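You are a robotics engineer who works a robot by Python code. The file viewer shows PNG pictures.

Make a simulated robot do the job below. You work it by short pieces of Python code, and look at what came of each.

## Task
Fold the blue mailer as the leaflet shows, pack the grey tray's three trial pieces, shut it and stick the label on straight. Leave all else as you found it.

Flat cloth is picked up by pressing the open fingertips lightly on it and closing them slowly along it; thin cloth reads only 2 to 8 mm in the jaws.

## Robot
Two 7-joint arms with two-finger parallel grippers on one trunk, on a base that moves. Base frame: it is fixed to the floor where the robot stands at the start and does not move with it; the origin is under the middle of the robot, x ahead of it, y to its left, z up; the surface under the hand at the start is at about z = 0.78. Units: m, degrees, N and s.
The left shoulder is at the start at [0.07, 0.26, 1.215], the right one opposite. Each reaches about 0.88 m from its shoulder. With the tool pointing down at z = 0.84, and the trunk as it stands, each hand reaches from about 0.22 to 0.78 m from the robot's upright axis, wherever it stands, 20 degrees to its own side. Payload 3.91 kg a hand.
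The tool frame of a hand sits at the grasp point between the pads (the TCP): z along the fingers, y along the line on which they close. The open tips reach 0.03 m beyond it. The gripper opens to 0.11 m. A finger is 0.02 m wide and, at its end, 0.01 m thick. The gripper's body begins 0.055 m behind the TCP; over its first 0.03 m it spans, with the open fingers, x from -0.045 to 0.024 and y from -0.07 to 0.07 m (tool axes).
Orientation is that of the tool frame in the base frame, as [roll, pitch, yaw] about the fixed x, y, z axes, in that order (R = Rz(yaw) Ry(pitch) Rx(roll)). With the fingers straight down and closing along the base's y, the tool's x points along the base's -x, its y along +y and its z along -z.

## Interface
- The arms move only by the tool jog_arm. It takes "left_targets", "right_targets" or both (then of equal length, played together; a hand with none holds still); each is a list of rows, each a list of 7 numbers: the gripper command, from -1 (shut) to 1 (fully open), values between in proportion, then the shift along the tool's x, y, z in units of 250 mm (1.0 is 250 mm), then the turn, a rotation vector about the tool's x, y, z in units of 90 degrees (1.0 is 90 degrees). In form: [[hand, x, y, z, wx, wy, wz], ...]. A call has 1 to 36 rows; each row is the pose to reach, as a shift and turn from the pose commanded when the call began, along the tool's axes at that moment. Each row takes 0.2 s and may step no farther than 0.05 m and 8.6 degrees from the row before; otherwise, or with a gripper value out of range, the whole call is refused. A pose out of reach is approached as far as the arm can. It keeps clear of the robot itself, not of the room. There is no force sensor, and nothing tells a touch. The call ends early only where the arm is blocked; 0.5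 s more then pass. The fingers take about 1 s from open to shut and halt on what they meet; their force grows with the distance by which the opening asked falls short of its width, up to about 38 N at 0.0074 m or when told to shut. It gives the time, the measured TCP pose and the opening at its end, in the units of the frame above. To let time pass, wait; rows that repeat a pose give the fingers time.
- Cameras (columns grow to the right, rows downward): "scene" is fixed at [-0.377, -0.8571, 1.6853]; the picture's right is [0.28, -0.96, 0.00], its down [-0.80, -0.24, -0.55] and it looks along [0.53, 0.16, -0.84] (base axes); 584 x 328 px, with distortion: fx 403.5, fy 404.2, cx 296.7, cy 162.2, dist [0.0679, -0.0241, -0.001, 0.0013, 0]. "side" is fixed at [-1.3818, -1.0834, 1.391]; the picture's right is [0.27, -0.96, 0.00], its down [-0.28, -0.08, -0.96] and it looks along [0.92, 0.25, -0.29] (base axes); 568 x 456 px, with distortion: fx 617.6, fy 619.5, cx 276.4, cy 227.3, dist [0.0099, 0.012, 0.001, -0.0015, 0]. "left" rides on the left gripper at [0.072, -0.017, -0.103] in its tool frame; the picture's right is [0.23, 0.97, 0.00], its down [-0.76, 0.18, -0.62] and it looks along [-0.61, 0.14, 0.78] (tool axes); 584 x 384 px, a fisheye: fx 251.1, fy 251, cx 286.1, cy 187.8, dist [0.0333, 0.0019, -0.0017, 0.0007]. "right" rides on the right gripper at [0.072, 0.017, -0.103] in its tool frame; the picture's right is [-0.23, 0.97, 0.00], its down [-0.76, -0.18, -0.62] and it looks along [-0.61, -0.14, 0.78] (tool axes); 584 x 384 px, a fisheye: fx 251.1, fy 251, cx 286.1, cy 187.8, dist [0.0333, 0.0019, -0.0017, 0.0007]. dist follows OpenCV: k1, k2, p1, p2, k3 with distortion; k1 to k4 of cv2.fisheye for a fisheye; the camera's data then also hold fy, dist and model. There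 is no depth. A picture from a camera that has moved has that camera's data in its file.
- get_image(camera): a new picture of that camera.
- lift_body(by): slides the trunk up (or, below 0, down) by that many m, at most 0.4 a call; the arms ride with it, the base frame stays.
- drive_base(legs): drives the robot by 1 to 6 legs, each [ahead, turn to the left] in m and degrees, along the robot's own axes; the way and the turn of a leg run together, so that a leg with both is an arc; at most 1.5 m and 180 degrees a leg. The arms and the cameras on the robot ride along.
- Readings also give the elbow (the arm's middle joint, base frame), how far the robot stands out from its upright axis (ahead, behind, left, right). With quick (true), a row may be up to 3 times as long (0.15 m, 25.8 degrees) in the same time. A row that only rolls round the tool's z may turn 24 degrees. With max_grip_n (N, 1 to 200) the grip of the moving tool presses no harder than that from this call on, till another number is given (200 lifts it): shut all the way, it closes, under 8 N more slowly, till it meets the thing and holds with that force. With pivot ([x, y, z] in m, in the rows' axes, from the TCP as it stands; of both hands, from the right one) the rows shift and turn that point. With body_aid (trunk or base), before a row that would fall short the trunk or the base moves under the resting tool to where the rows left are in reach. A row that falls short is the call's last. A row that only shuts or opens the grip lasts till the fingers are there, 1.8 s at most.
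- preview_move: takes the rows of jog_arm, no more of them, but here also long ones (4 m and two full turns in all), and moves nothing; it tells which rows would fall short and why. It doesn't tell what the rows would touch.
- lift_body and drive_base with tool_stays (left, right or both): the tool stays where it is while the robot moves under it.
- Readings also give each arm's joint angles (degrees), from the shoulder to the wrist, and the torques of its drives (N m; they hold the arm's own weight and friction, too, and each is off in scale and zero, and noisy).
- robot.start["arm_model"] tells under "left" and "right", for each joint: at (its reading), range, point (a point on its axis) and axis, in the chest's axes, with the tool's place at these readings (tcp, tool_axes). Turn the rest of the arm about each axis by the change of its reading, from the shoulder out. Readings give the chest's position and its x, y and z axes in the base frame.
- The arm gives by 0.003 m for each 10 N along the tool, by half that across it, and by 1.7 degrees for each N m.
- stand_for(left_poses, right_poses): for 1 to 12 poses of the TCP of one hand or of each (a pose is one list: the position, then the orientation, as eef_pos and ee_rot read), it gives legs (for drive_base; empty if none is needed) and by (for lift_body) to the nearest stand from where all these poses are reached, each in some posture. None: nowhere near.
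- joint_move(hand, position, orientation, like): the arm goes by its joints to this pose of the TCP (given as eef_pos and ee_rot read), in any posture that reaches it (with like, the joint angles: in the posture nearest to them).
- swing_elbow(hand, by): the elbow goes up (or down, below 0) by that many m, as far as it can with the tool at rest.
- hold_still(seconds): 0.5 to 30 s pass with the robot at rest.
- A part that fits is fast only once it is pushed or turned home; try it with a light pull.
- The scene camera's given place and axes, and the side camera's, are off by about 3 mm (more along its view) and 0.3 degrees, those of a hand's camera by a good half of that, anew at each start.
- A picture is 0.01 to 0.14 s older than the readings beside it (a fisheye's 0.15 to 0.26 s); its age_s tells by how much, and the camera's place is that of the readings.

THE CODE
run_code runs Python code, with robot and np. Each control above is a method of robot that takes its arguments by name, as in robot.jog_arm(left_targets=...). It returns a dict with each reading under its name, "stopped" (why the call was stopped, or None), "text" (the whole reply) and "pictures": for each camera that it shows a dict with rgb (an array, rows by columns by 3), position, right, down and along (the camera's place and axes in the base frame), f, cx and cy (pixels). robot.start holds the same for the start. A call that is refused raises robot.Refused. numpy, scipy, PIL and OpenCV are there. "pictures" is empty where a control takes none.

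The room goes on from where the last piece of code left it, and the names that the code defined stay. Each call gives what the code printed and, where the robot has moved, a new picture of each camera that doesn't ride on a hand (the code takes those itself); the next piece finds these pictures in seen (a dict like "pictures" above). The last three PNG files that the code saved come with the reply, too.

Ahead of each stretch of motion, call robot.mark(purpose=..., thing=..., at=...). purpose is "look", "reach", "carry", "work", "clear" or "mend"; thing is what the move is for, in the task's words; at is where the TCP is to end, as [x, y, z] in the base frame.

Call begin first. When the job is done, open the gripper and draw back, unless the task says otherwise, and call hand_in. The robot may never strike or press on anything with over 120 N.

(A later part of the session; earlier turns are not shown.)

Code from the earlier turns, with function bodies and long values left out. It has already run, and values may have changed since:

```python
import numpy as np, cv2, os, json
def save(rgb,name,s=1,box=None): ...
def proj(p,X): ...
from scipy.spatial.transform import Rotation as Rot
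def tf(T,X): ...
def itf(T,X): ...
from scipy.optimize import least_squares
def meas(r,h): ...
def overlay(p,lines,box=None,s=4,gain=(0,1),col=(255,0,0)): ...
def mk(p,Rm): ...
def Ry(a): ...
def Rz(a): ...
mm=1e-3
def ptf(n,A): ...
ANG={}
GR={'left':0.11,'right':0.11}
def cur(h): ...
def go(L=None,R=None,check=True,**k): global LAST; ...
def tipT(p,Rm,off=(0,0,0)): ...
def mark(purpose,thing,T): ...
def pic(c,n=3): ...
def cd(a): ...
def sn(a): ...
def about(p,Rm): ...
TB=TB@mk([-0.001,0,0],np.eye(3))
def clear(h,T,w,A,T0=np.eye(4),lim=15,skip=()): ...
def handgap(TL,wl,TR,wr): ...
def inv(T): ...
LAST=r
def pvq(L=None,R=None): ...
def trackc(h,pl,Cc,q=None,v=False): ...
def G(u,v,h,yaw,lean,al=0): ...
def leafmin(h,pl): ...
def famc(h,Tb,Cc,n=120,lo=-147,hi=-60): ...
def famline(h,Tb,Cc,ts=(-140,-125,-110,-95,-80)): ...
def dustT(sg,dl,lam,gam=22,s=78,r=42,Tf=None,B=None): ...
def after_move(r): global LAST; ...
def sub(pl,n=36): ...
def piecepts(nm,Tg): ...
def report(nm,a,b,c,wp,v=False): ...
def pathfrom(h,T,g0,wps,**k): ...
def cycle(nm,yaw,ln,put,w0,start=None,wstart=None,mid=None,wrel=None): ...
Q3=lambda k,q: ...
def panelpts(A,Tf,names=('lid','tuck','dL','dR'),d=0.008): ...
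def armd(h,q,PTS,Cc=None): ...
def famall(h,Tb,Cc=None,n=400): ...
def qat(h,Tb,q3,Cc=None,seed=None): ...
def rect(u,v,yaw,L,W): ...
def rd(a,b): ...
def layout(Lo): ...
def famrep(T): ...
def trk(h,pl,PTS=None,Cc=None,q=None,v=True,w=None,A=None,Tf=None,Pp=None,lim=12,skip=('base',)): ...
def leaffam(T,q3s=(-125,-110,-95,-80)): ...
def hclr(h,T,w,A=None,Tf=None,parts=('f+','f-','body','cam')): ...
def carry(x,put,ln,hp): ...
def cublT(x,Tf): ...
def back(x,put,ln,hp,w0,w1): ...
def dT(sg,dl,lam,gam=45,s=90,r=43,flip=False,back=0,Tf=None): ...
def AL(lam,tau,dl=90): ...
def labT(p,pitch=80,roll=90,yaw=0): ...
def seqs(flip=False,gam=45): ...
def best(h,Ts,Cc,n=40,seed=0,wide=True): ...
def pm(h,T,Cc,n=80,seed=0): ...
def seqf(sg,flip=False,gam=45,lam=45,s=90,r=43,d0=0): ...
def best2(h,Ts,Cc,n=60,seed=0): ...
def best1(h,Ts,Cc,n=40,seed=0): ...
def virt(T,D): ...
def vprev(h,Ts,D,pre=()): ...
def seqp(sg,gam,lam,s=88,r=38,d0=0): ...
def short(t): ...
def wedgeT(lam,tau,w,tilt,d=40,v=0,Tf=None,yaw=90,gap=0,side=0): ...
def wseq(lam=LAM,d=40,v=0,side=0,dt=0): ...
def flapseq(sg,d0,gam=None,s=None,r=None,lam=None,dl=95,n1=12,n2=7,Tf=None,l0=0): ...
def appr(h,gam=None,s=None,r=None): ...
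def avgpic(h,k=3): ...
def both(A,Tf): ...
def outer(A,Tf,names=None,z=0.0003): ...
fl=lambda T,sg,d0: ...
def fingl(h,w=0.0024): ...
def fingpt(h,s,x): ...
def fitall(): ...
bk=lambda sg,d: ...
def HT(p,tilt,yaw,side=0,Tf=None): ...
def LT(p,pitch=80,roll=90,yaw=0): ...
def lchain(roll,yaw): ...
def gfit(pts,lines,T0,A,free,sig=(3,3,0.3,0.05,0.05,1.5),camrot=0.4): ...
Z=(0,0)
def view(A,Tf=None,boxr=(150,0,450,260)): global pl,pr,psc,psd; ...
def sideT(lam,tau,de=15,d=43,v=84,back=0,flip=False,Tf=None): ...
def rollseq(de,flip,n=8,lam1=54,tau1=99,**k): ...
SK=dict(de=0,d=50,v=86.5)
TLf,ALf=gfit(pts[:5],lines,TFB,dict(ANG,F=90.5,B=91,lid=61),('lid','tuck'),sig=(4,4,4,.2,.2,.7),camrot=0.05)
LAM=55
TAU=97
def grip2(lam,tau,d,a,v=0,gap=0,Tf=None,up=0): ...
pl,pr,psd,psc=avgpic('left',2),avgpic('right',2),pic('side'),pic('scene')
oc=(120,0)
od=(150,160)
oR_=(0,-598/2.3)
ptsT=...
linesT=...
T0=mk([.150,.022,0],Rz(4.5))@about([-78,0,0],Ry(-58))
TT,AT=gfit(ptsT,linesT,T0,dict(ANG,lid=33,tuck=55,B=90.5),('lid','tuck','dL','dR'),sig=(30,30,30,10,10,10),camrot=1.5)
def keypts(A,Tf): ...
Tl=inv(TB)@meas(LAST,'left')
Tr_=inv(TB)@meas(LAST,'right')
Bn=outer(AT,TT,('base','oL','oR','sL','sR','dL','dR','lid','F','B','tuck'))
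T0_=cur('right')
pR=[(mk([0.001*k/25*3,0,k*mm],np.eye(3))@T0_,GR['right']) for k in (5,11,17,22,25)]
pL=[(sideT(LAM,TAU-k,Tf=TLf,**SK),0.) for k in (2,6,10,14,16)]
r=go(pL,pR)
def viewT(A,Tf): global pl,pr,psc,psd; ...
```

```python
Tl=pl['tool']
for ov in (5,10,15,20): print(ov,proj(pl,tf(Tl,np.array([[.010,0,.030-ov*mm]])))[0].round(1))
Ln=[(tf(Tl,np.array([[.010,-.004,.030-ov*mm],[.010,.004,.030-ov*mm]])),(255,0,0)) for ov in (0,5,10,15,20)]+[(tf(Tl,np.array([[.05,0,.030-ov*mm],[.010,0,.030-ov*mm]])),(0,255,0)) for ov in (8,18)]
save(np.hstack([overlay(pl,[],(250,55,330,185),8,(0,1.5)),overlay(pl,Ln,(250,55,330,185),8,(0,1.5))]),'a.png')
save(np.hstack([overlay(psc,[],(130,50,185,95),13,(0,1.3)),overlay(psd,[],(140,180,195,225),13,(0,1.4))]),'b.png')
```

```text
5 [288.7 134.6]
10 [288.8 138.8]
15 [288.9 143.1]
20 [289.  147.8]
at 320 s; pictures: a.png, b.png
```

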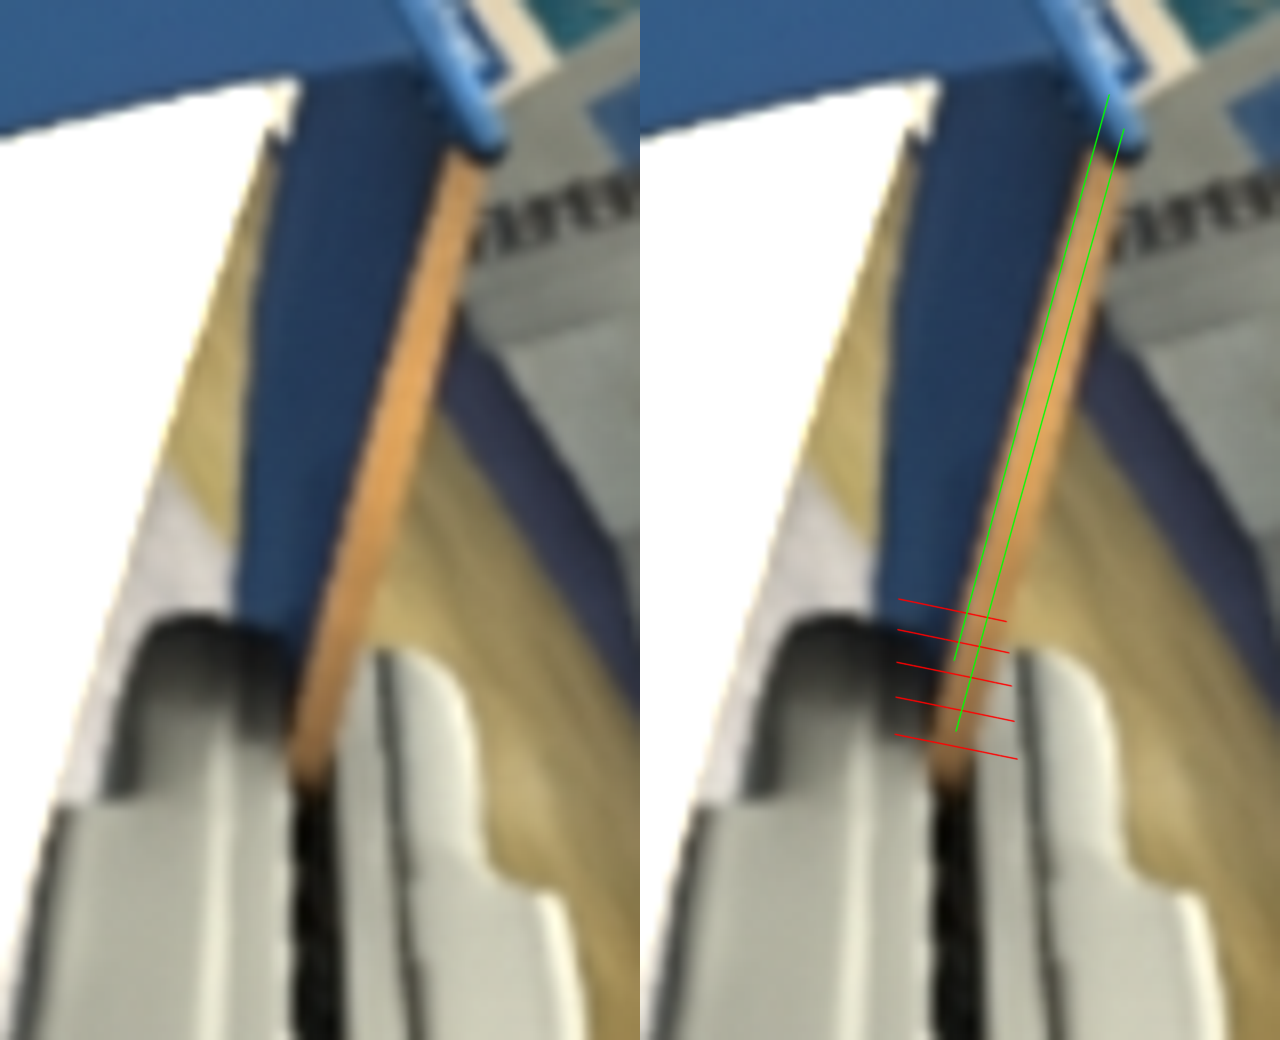

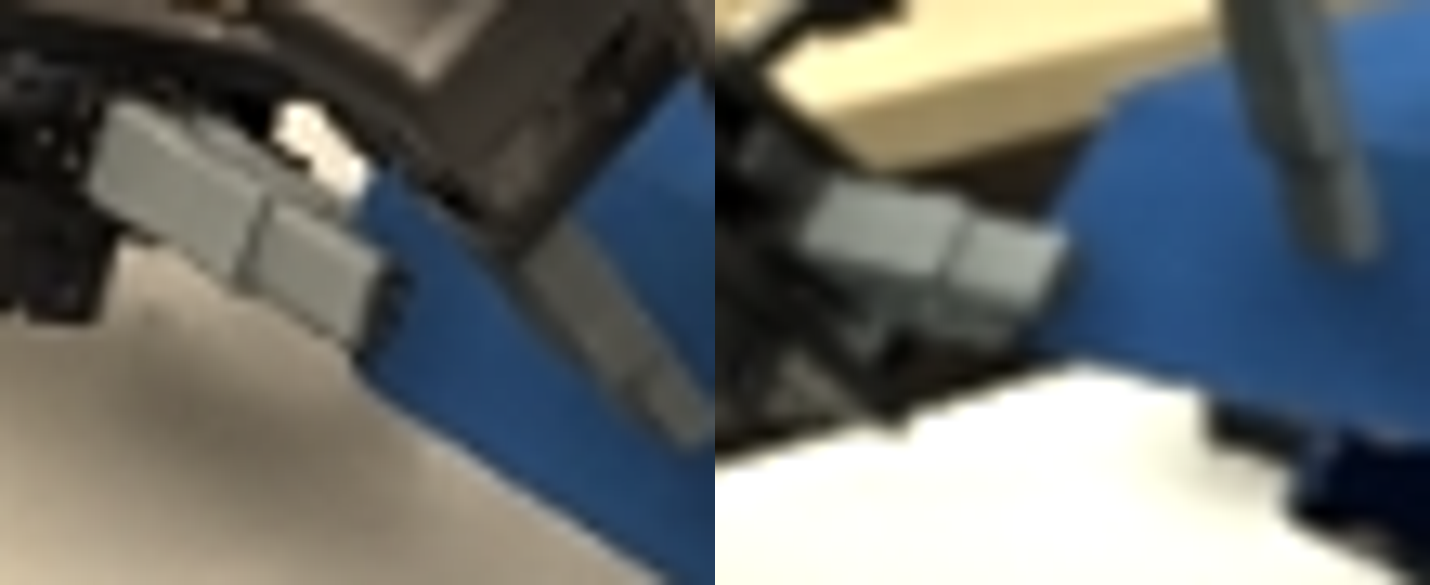

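```python
from scipy.optimize import brentq
PB=TLf.copy(); PB[2,3]=0
def TP(uE,phi): return PB@mk([(uE+78)*mm,0,0],np.eye(3))@about([-78,0,0.3],Ry(-phi))
def straddle(Tf,lam,tau,a=75,v=25,w=96,g=6,gap=0):
    A=AL(lam,tau); Tl_=ptf('lid',A); Tt=ptf('tuck',A)
    Pl=tf(Tl_,np.array([[299.5-a,v,0.3-gap]])*mm)[0]*1e3; el=Tl_[:3,0]; nl=-Tl_[:3,2]
    near=lambda de:Pl+w*(cd(de)*el-sn(de)*nl)
    de=brentq(lambda de:0.3-itf(Tt,near(de)[None]*mm)[0][2]*1e3-g-gap,-20,62)
    y=cd(de)*el-sn(de)*nl; z=-(cd(de)*nl+sn(de)*el)
    return Tf@tipT(Pl+y*w/2,np.c_[np.cross(y,z),y,z]),de
Tc=cur('left'); 
s=least_squares(lambda x:np.r_[((inv(Tc)@sideT(x[1],x[2],Tf=TP(x[0],60.5),**SK))[:3,3]*1e3)[:2],np.degrees(Rot.from_matrix((inv(Tc)@sideT(x[1],x[2],Tf=TP(x[0],60.5),**SK))[:3,:3]).as_rotvec())[2]],[93,34,41]); print('uE,lam,tau',s.x.round(1),s.fun.round(2))
uE0,l0,t0=s.x
print('right far tip in lid',itf(TP(uE0,60.5)@ptf('lid',AL(l0,t0)),tf(inv(TB)@meas(LAST,'right'),np.array([[0,-.0386,.03]])))*1e3-[151.5,0,0])
UE=-78; n=8; ss=np.cumsum(np.r_[.4,.8,np.ones(n-4),.8,.4]); ss/=ss[-1]
stT=[(uE0+(UE-uE0)*s_,60.5,l0+2.5*min(1,2*s_),t0) for s_ in ss]
pL=[(sideT(l,t,Tf=TP(u,p),**SK),0.) for u,p,l,t in stT]
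pR=[]
for (u,p,l,t),s_ in zip(stT,ss):
    k=min(1,s_*1.3); T,de=straddle(TP(u,p),l,t,a=47+28*k,v=25*k,w=78+18*k,g=6,gap=4.5); pR.append((T,(78+18*k)*mm))
d=inv(cur('right'))@pR[0][0]; print((d[:3,3]*1e3).round(1),np.degrees(Rot.from_matrix(d[:3,:3]).as_rotvec()).round(1))
phis=[58,53,47,41,35,29,23,17,11,5.5,1.5,0]
stP=[(UE,p,l0+2.5+(55-l0-2.5)*(1-p/60.5)**1.2,None) for p in phis]
stP=[(u,p,l,(138+(151-138)*(1-p/60.5))-p-l) for u,p,l,_ in stP]
qL=[(sideT(l,t,Tf=TP(u,p),**SK),0.) for u,p,l,t in stP]; qR=[(straddle(TP(u,p),l,t,gap=-2)[0],.096) for u,p,l,t in stP]
print(short(pvq(pL+qL,pR+qR)))
for st,(a,_),(b,w) in zip(stT+stP,pL+qL,pR+qR):
    A=AL(st[2],st[3]); Tf=TP(st[0],st[1])
    print(np.round(st),(a[:3,3]*1e3).round(),(b[:3,3]*1e3).round(),'tilt',round(np.degrees(np.arcsin(b[0,2]))),'gap',handgap(a,.002,b,w),clear('left',a,.002,A,Tf,lim=8,skip=('tuck',)),'|',clear('right',b,w,A,Tf,lim=8))
```

```text
uE,lam,tau [93.1 33.1 42.4] [-0.  0.  0.]
right far tip in lid [[101.79500873   2.57579188  -2.80710006]]
[ 0.4  9.2 -2.8] [0.9 0.1 0.2]
ok
[82. 60. 33. 42.] [-92. 131. 126.] [-46.  20. 189.] tilt 15 gap 75  | f-/lid:4.5
[61. 60. 34. 42.] [-113.  130.  123.] [-64.  23. 189.] tilt 15 gap 71  | f-/lid:4.5
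[34. 60. 35. 42.] [-139.  128.  121.] [-87.  26. 188.] tilt 14 gap 66  | f-/lid:4.5
[ 8. 60. 36. 42.] [-165.  126.  118.] [-110.   29.  188.] tilt 13 gap 62  | f-/lid:4.5
[-19.  60.  36.  42.] [-191.  124.  118.] [-133.   33.  189.] tilt 12 gap 57  | f-/lid:4.5
[-46.  60.  36.  42.] [-218.  122.  118.] [-157.   35.  190.] tilt 11 gap 54  | f-/lid:4.5
[-67.  60.  36.  42.] [-239.  120.  118.] [-178.   33.  190.] tilt 11 gap 54  | f-/lid:4.5
[-78.  60.  36.  42.] [-250.  119.  118.] [-189.   32.  190.] tilt 11 gap 54  | f-/lid:4.5
[-78.  58.  36.  44.] [-243.  120.  123.] [-181.   33.  186.] tilt 11 gap 52  | f+/tuck:4 f-/lid:-1.2
[-78.  53.  37.  49.] [-228.  121.  130.] [-165.   34.  191.] tilt 9 gap 52  | f+/tuck:4 f-/lid:-1.1
[-78.  47.  39.  55.] [-209.  122.  137.] [-147.   35.  194.] tilt 6 gap 52  | f+/tuck:4 f-/lid:-1
[-78.  41.  41.  61.] [-190.  124.  141.] [-128.   37.  196.] tilt 4 gap 52  | f+/tuck:4 f-/lid:-1.1
[-78.  35.  43.  66.] [-171.  125.  143.] [-111.   38.  194.] tilt 3 gap 52  | f+/tuck:4 f-/lid:-1.2
[-78.  29.  44.  71.] [-153.  127.  143.] [-93.  39. 191.] tilt 2 gap 52  | f+/tuck:4 f-/lid:-1
[-78.  23.  47.  77.] [-134.  128.  141.] [-77.  41. 186.] tilt 1 gap 52  | f+/tuck:4 f-/lid:-0.9
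[-78.  17.  49.  82.] [-116.  129.  138.] [-62.  42. 178.] tilt 1 gap 52  | f+/tuck:4 f-/lid:-0.7
[-78.  11.  51.  87.] [-99. 131. 132.] [-49.  43. 168.] tilt 1 gap 52  | f+/tuck:4 f-/lid:-0.4
[-78.   6.  53.  91.] [-85. 132. 126.] [-38.  43. 158.] tilt 2 gap 52 f-/dL:5.6 | f+/tuck:4 f-/lid:-0.4
[-78.   2.  54.  95.] [-75. 132. 121.] [-31.  44. 149.] tilt 4 gap 52 f-/dL:3.8 | f+/tuck:4 f-/lid:-0.4
[-78.   0.  55.  96.] [-71. 133. 119.] [-28.  44. 145.] tilt 4 gap 52 f-/dL:3.3 | f+/tuck:4 f-/lid:-0.4
at 320 s; pictures: scene, side
```

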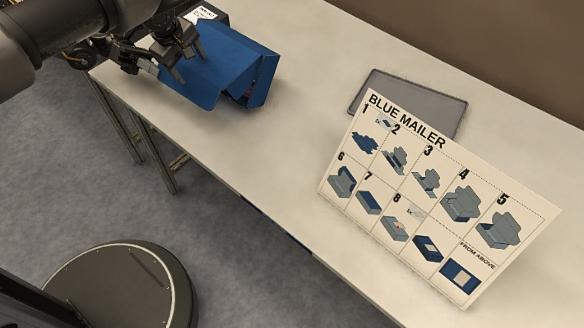

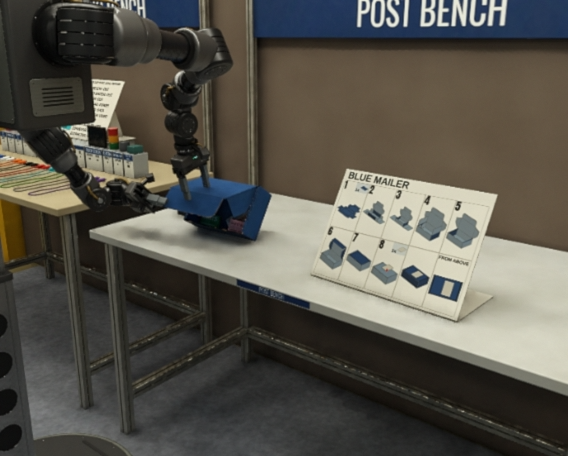

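```python
mark('mend','blue mailer (tipped on its edge)',pL[-1][0])
r=go(pL,pR)
print(r['left_joint torques'],r['right_joint torques'])
u,p,l,t=stT[-1]; AT=AL(l,t); TT=TP(u,p)
def viewT(A,Tf,bs=(20,10,260,180),bd=(60,140,260,270)):
    global pl,pr,psd,psc
    pl,pr,psd,psc=avgpic('left',2),avgpic('right',2),pic('side'),pic('scene')
    Bn=outer(A,Tf,('base','oL','oR','dL','dR','lid','F','B','tuck'))
    save(overlay(psc,Bn,bs,5.8,(0,1.3)),'a.png'); save(overlay(psd,Bn,bd,7,(0,1.4)),'b.png')
    save(np.vstack([overlay(pl,Bn,(0,0,450,230),2.6,(0,1.3)),overlay(pr,Bn,(0,0,450,230),2.6,(0,1.3))]),'c.png')
viewT(AT,TT)
```

```text
preview: every row is in reach
t 322.3 stopped None chest z 1.3917
  left cmd [-249.9  119.4  118.3] err [-0.2  0.4 -1.1] rot [0.3 0.5 0.1] w 0.0019 q [  48.   25. -146.   72.   66.   30.  -71.]
  right cmd [-188.7   32.2  189.9] err [-0.5  1.3  1.7] rot [-0.1 -0.  -0.1] w 0.096 q [  84.   -5. -117.  102.  -68.  -23.  103.]
[15.29, 2.66, 3.61, 2.2, 2.28, 0.49, -0.21] [19.19, -0.65, 8.62, 0.6, 0.12, -0.35, -0.19]
at 322 s; pictures: scene, side, a.png, b.png, c.png
```

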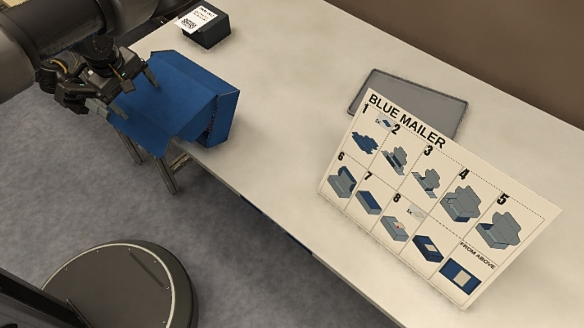

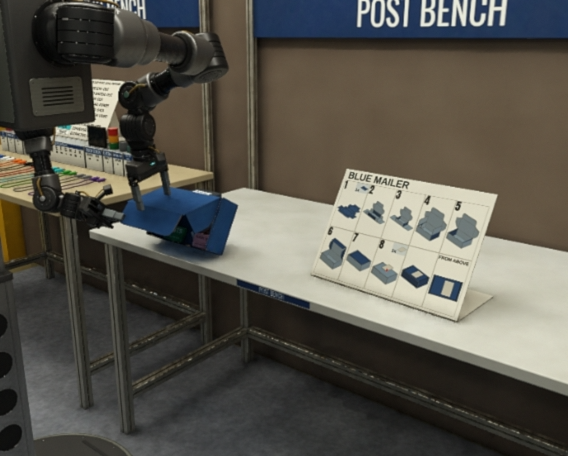

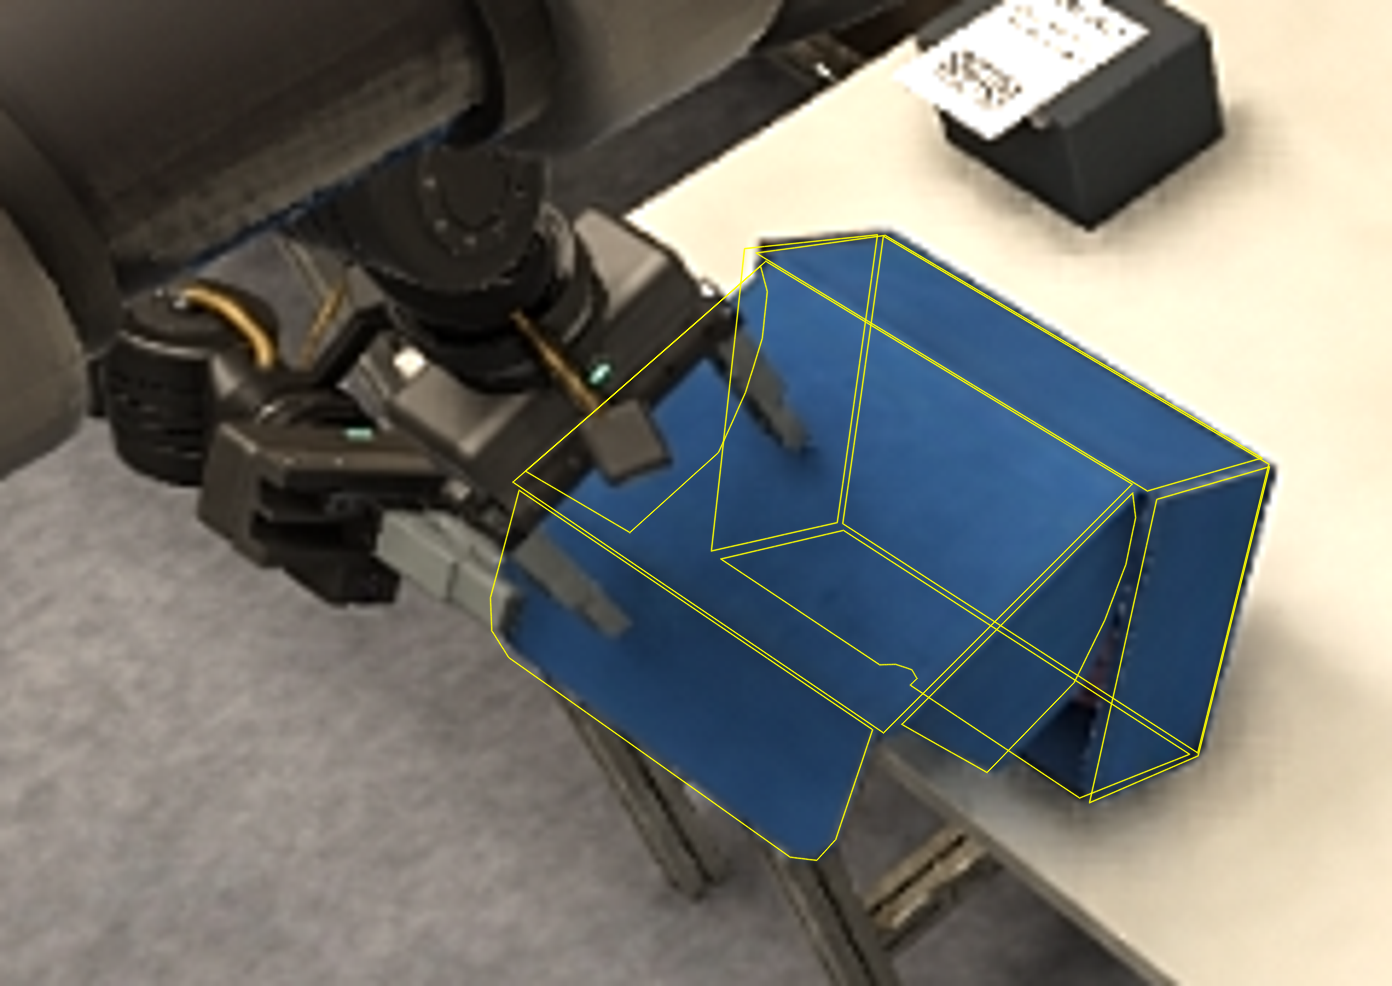

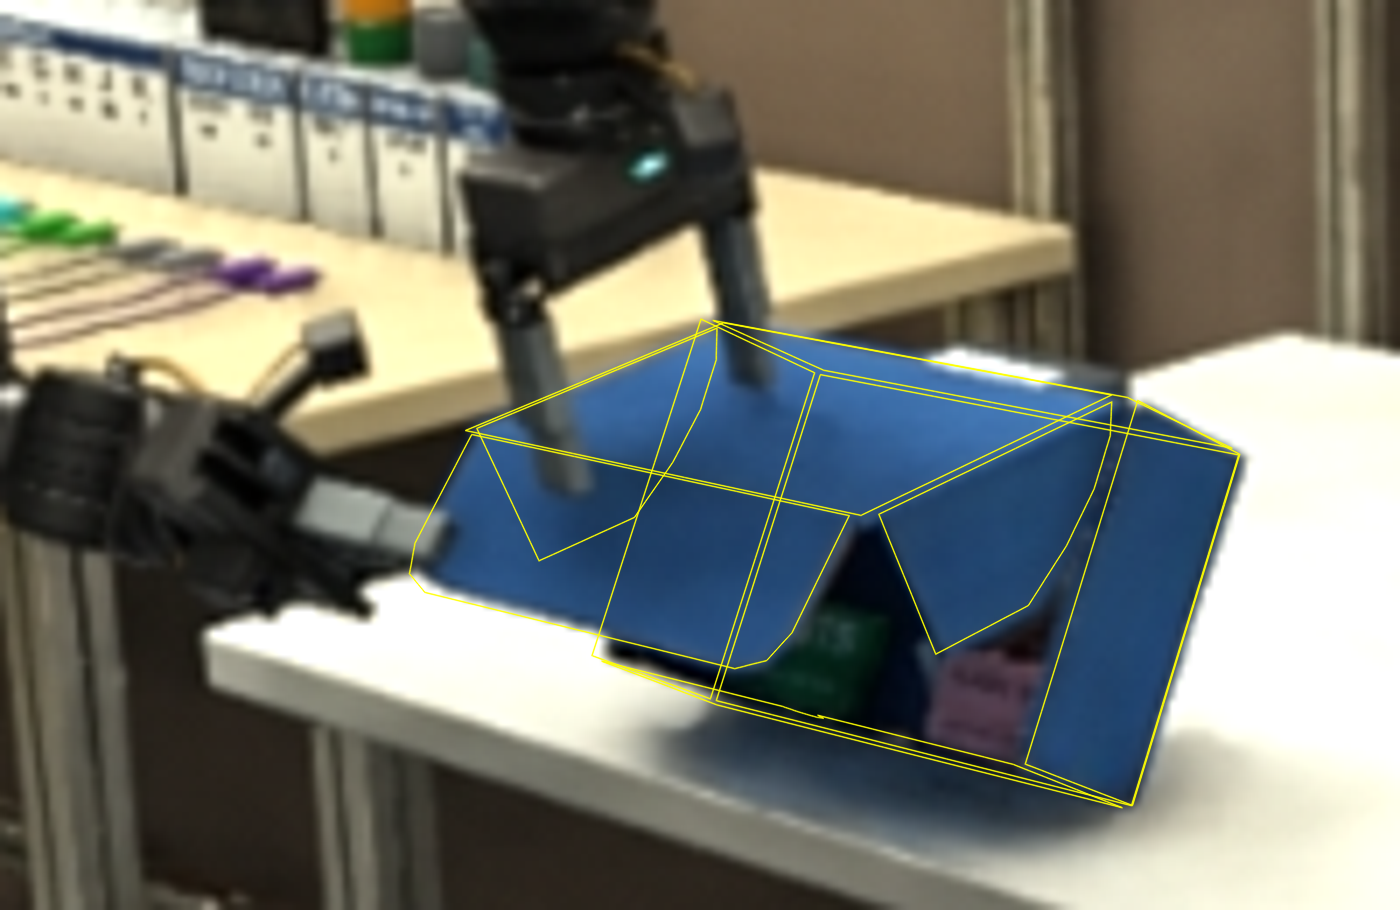

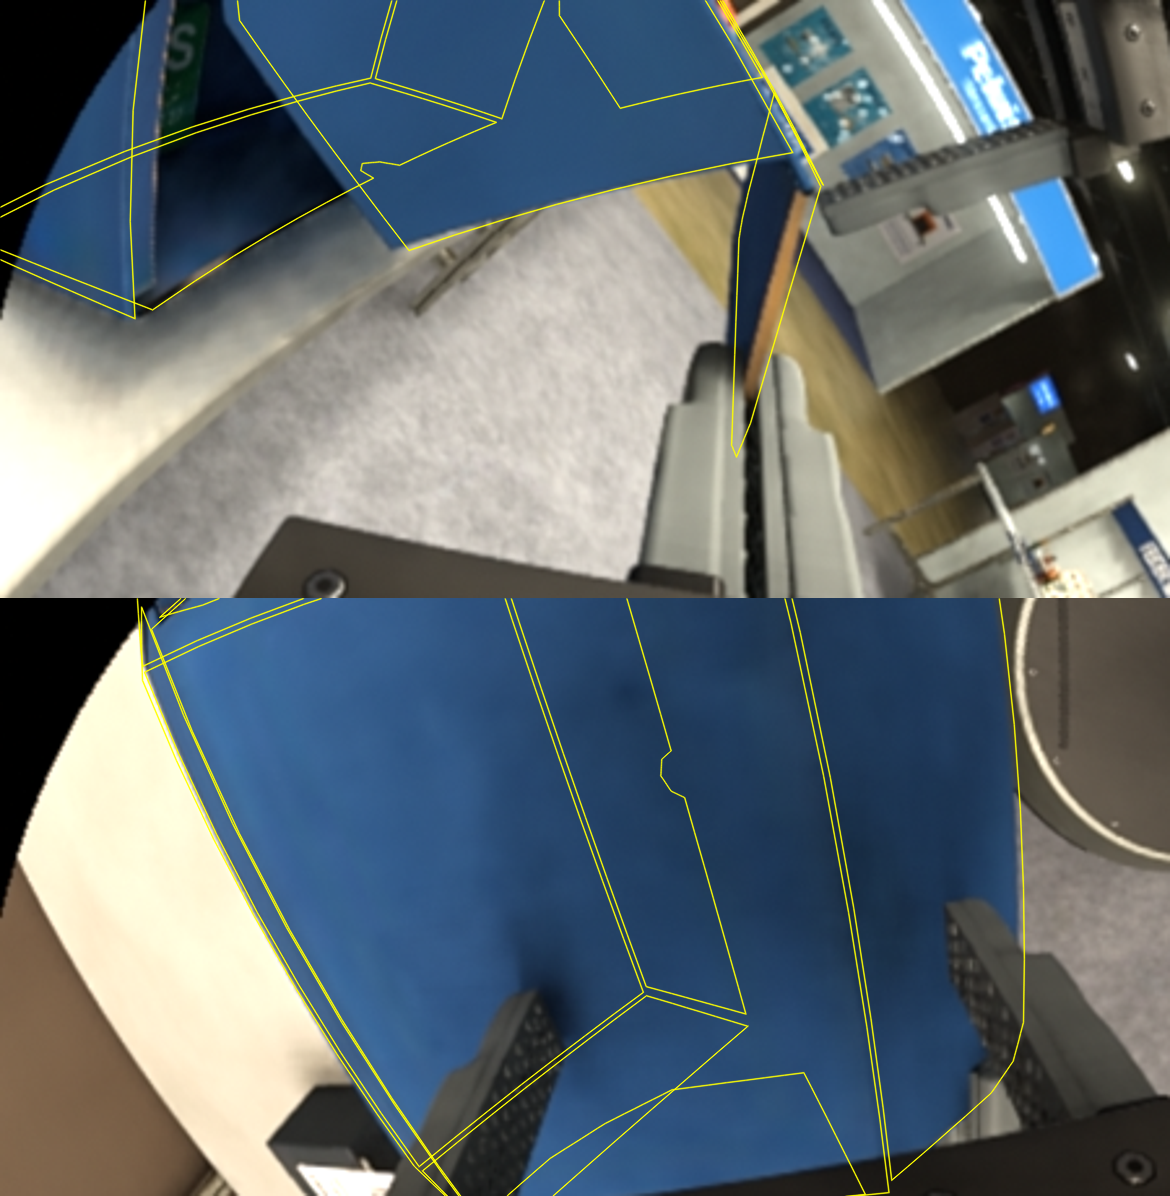

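```python
st1=[stT[-1]]+stP[:5]
qL=[(sideT(l,t,Tf=TP(u,p),**SK),0.) for u,p,l,t in st1]; qR=[(straddle(TP(u,p),l,t,gap=-3,g=8)[0],.096) for u,p,l,t in st1]
mark('mend','blue mailer (tipped on its edge)',straddle(TP(UE,0),55,96)[0])
r=go(qL,qR)
print(r['left_joint torques'],r['right_joint torques'])
u,p,l,t=st1[-1]; AT=AL(l,t); TT=TP(u,p)
viewT(AT,TT,bs=(50,0,290,170),bd=(80,140,280,270))
```

```text
preview: every row is in reach
t 324.1 stopped None chest z 1.3912
  left cmd [-171.3  125.2  143.2] err [ 1.3 -0.7 -0.3] rot [0.  0.7 0.2] w 0.0019 q [  49.   29. -128.   69.   51.   41.  -74.]
  right cmd [-110.1   38.1  194.6] err [1.  0.4 2.5] rot [ 0.3 -0.3  0.2] w 0.0959 q [  85.   -5. -116.   80.  -63.   -2.   81.]
[19.01, 4.22, 5.72, 2.54, 2.84, 0.29, -0.33] [20.05, -0.23, 7.31, 0.08, 0.03, 0.2, -0.1]
at 324 s; pictures: scene, side, a.png, b.png, c.png
```

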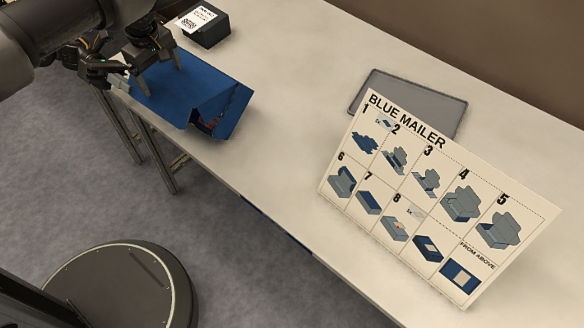

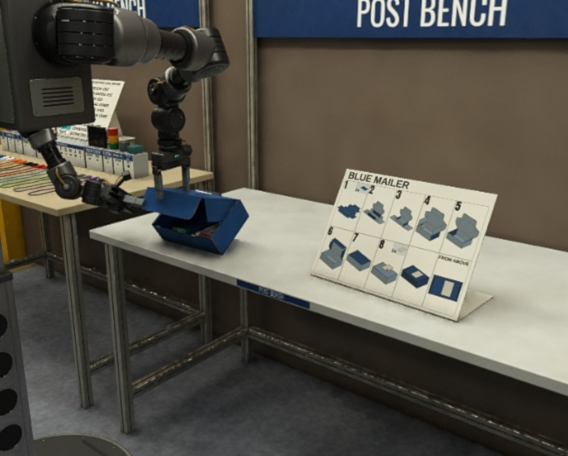

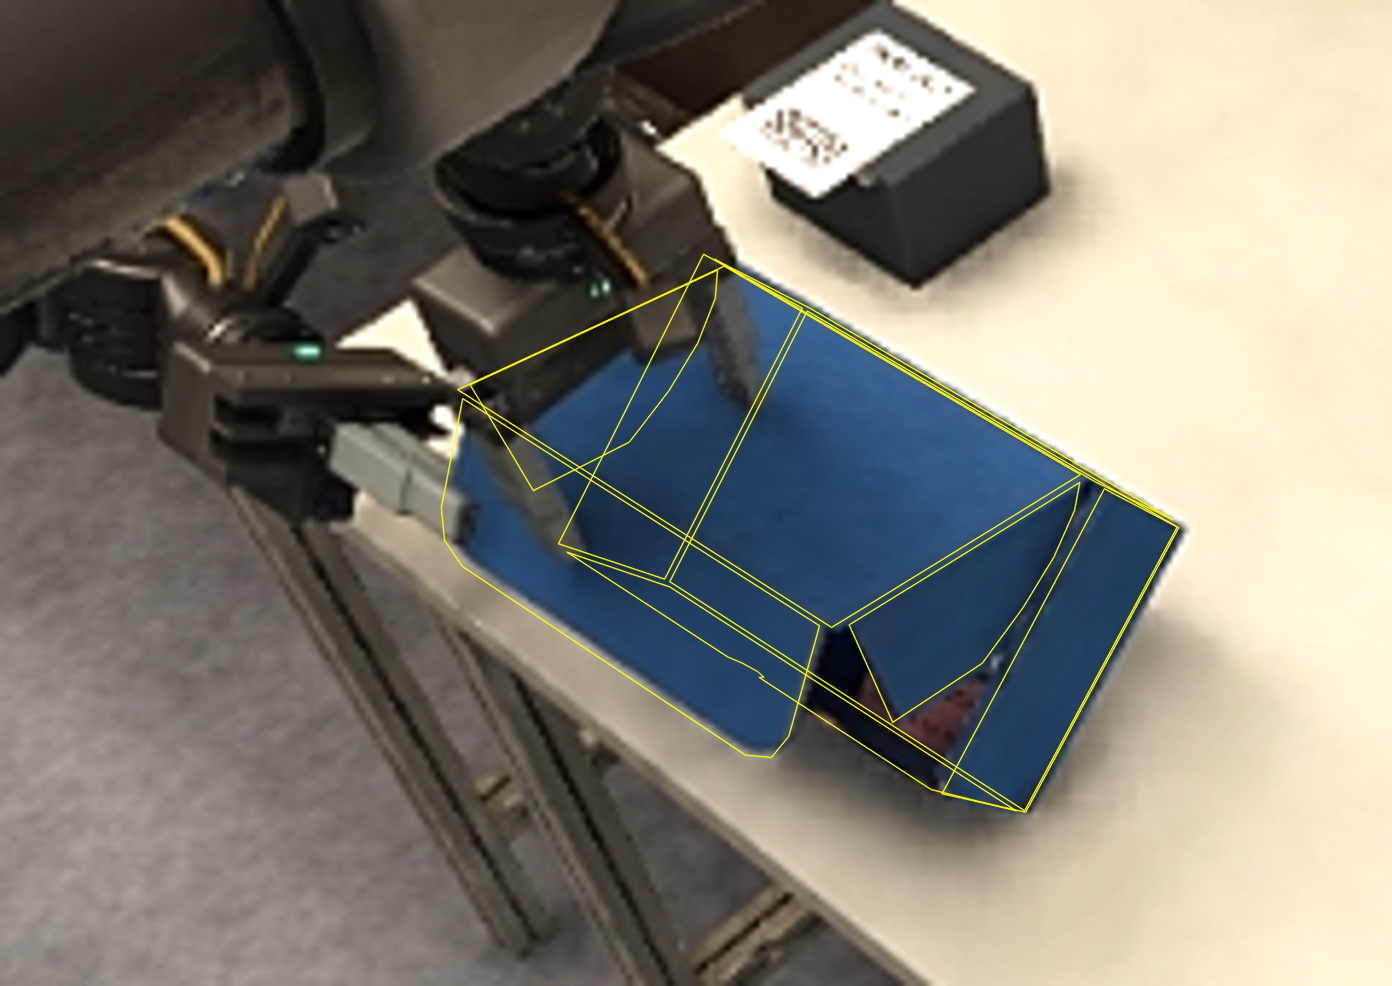

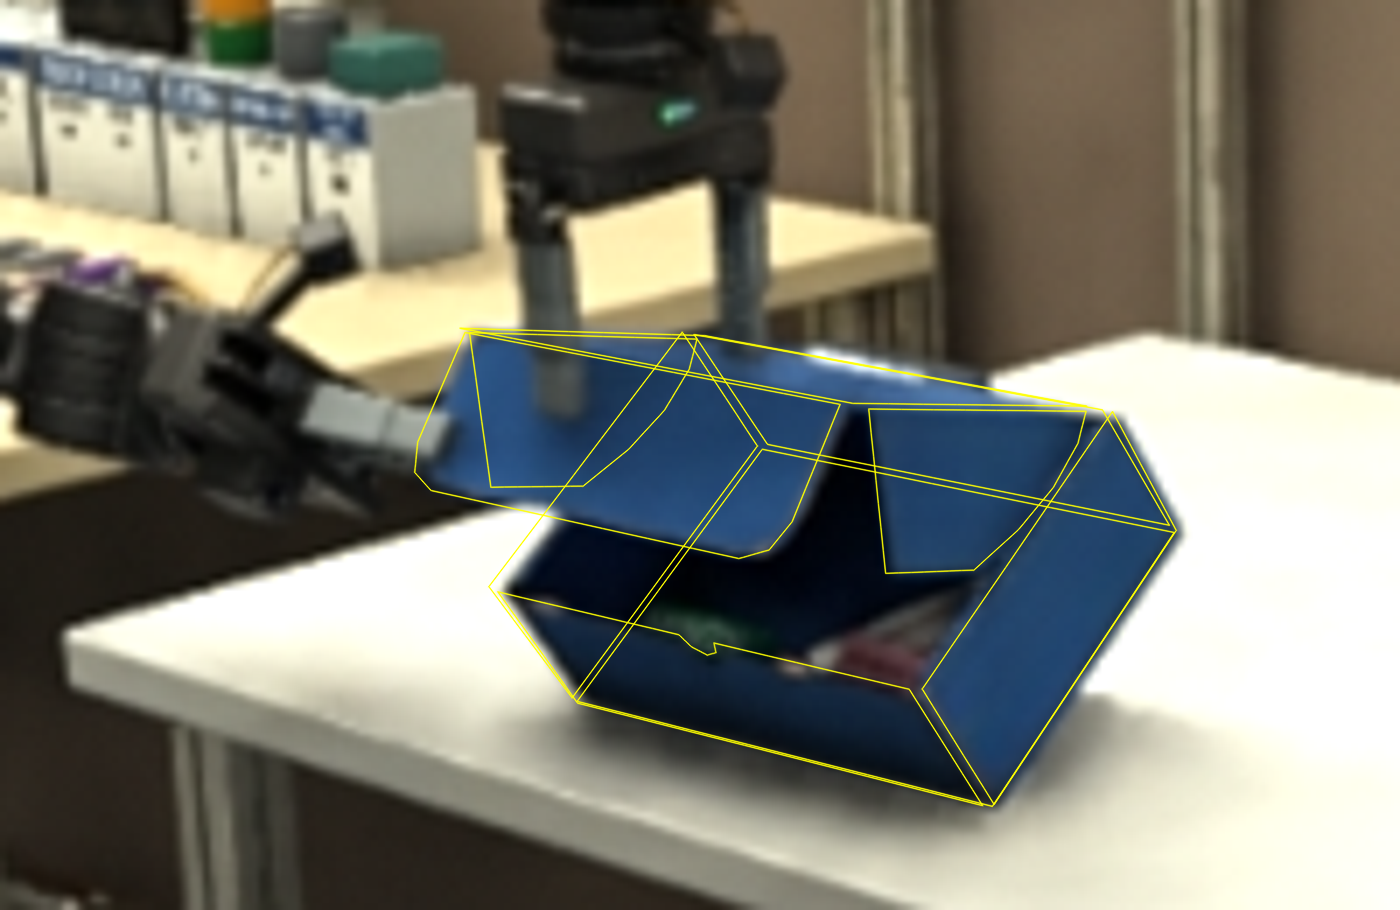

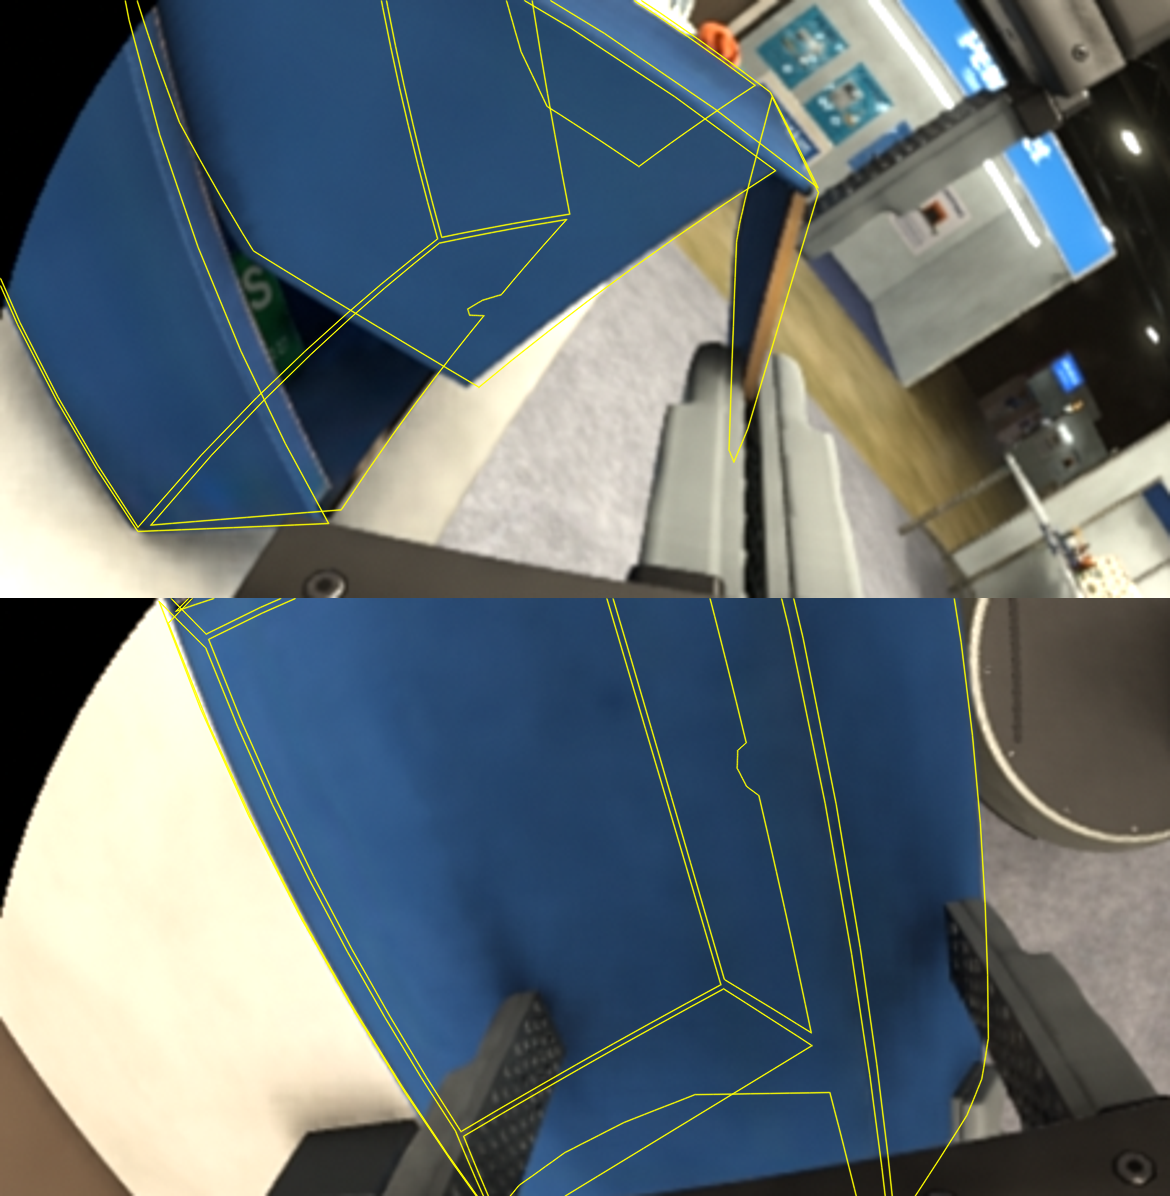

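```python
st2=stP[5:]
qL=[(sideT(l,t,Tf=TP(u,p),**SK),0.) for u,p,l,t in st2]; qR=[(straddle(TP(u,p),l,t,gap=-3,g=8)[0],.096) for u,p,l,t in st2]
r=go(qL,qR)
print(r['left_joint torques'],r['right_joint torques'])
u,p,l,t=st2[-1]; TFB=TP(u,p); ANG.update(lid=l+90-ANG['B'],tuck=t)
pl,pr,psd,psc=avgpic('left',3),avgpic('right',2),pic('side',5),pic('scene',8)
Bn=outer(ANG,TFB,('base','oL','oR','dL','dR','lid','F','B','tuck'))
save(np.hstack([overlay(psc,[],(150,40,280,150),5.8,(0,1.8)),overlay(psc,Bn,(150,40,280,150),5.8,(0,1.3))]),'a.png'); save(overlay(psd,Bn,(100,140,280,270),7,(0,1.4)),'b.png')
save(np.vstack([overlay(pl,Bn,(0,0,450,230),2.6,(0,1.6)),overlay(pr,Bn,(60,0,510,230),2.6,(0,1.3))]),'c.png')
```

```text
preview: every row is in reach
t 325.9 stopped None chest z 1.3913
  left cmd [-71.  132.8 118.6] err [-0.9  0.7 -0.2] rot [ 0.1  0.6 -0. ] w 0.0019 q [  40.   15. -100.   27.   41.   71.  -72.]
  right cmd [-28.2  44.2 145.5] err [0.8 0.5 1.6] rot [-0.1 -0.2  0. ] w 0.0958 q [  79.  -14. -124.   46.  -58.   10.   63.]
[20.57, 2.12, 3.72, 1.12, 1.74, -0.3, -0.1] [19.7, -0.77, 5.59, -1.21, 0.23, 0.08, -0.15]
at 326 s; pictures: scene, side, a.png, b.png, c.png
```

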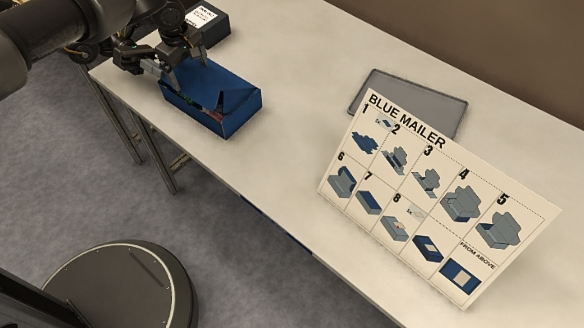

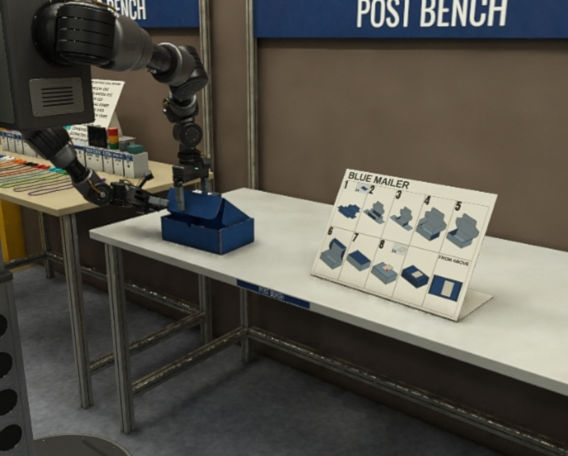

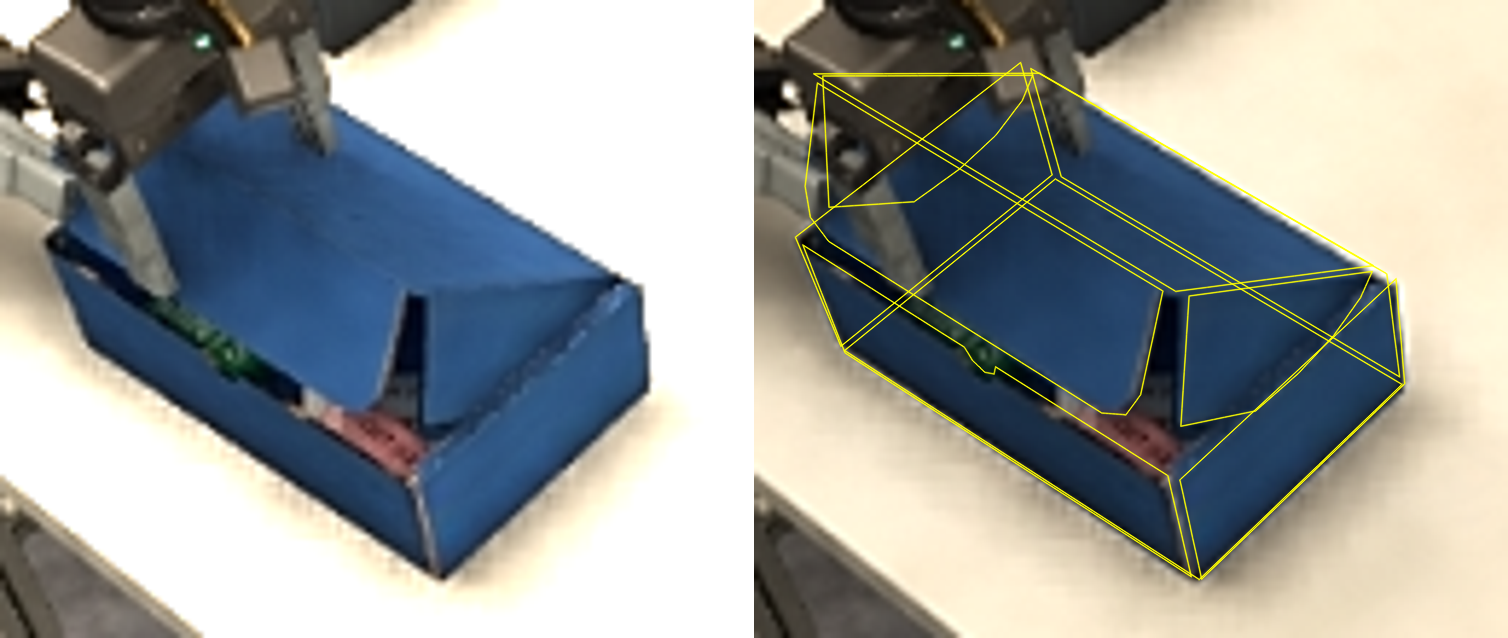

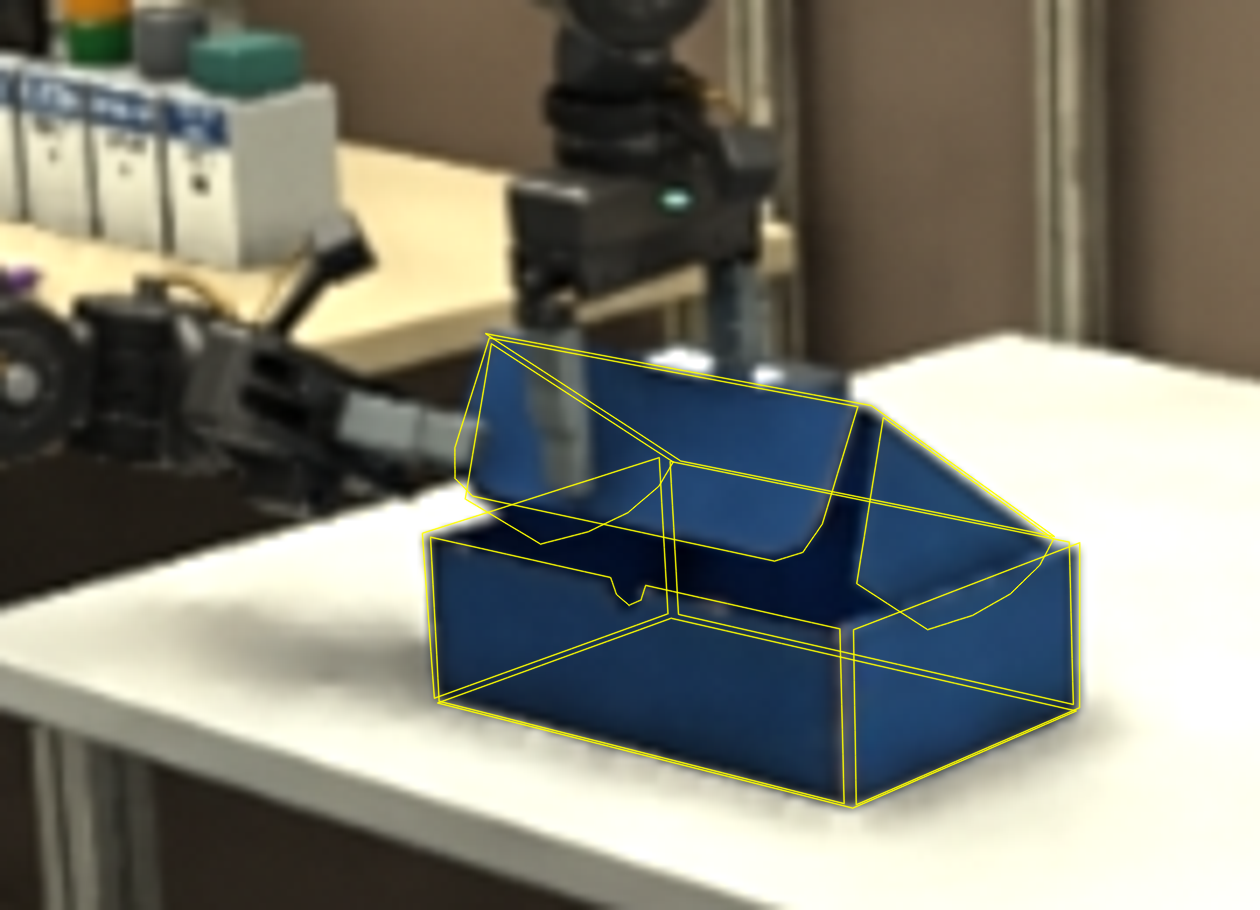

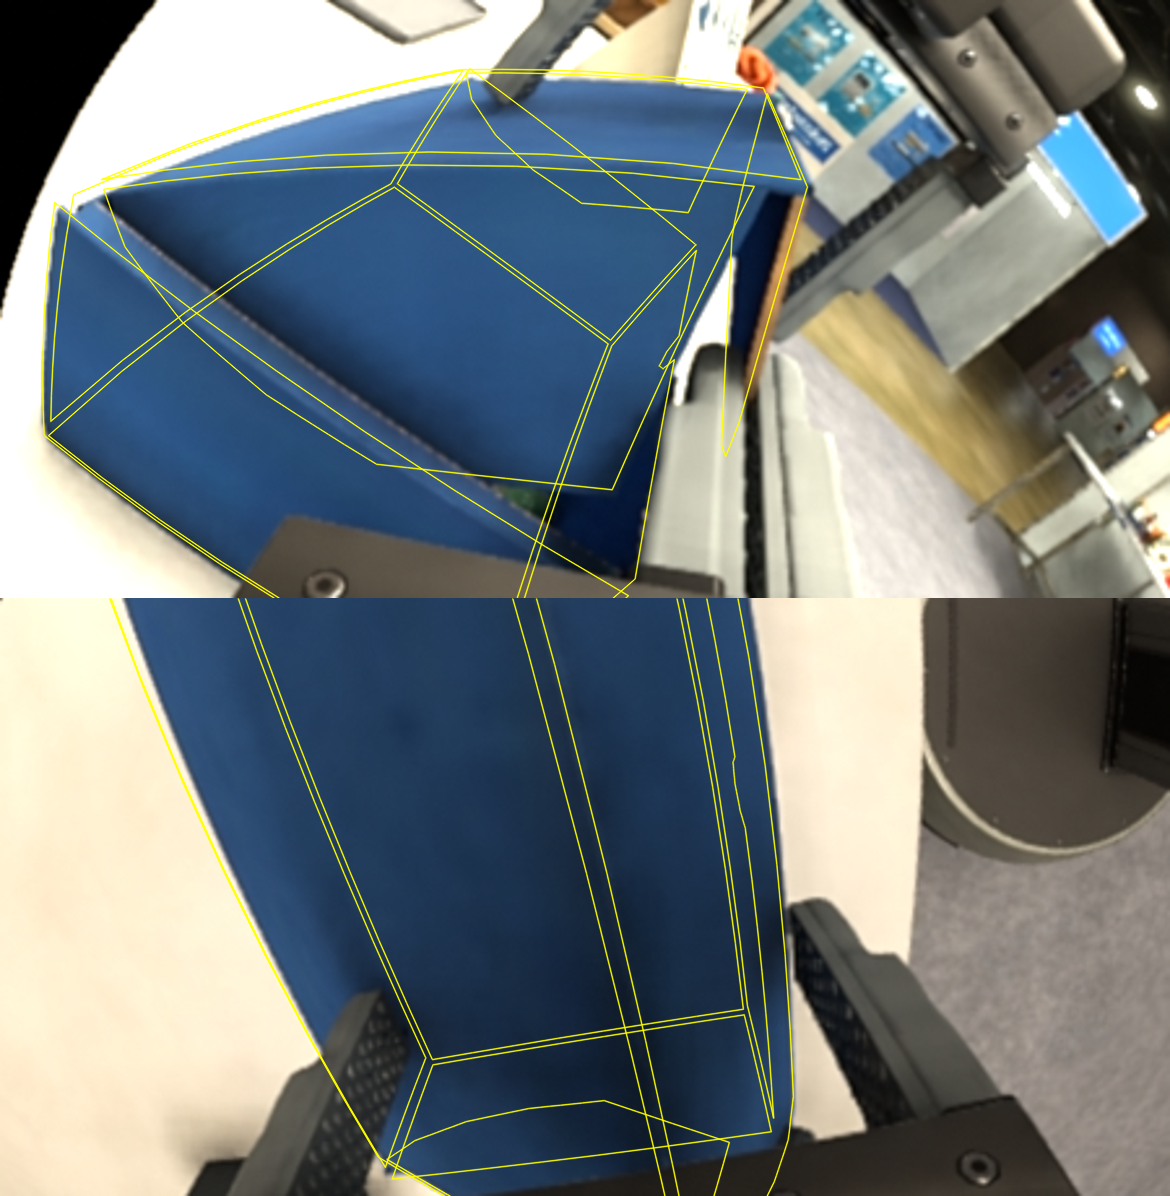

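```python
pS=avgpic('scene',6); pL=avgpic('left',3); pR=avgpic('right',3); pD=avgpic('side',6)
save(pS['rgb'],'s.png',5,(20,10,260,180)); save(pL['rgb'],'l.png',2); save(pR['rgb'],'r.png',2)
```

```text
at 326 s; pictures: s.png, l.png, r.png
```

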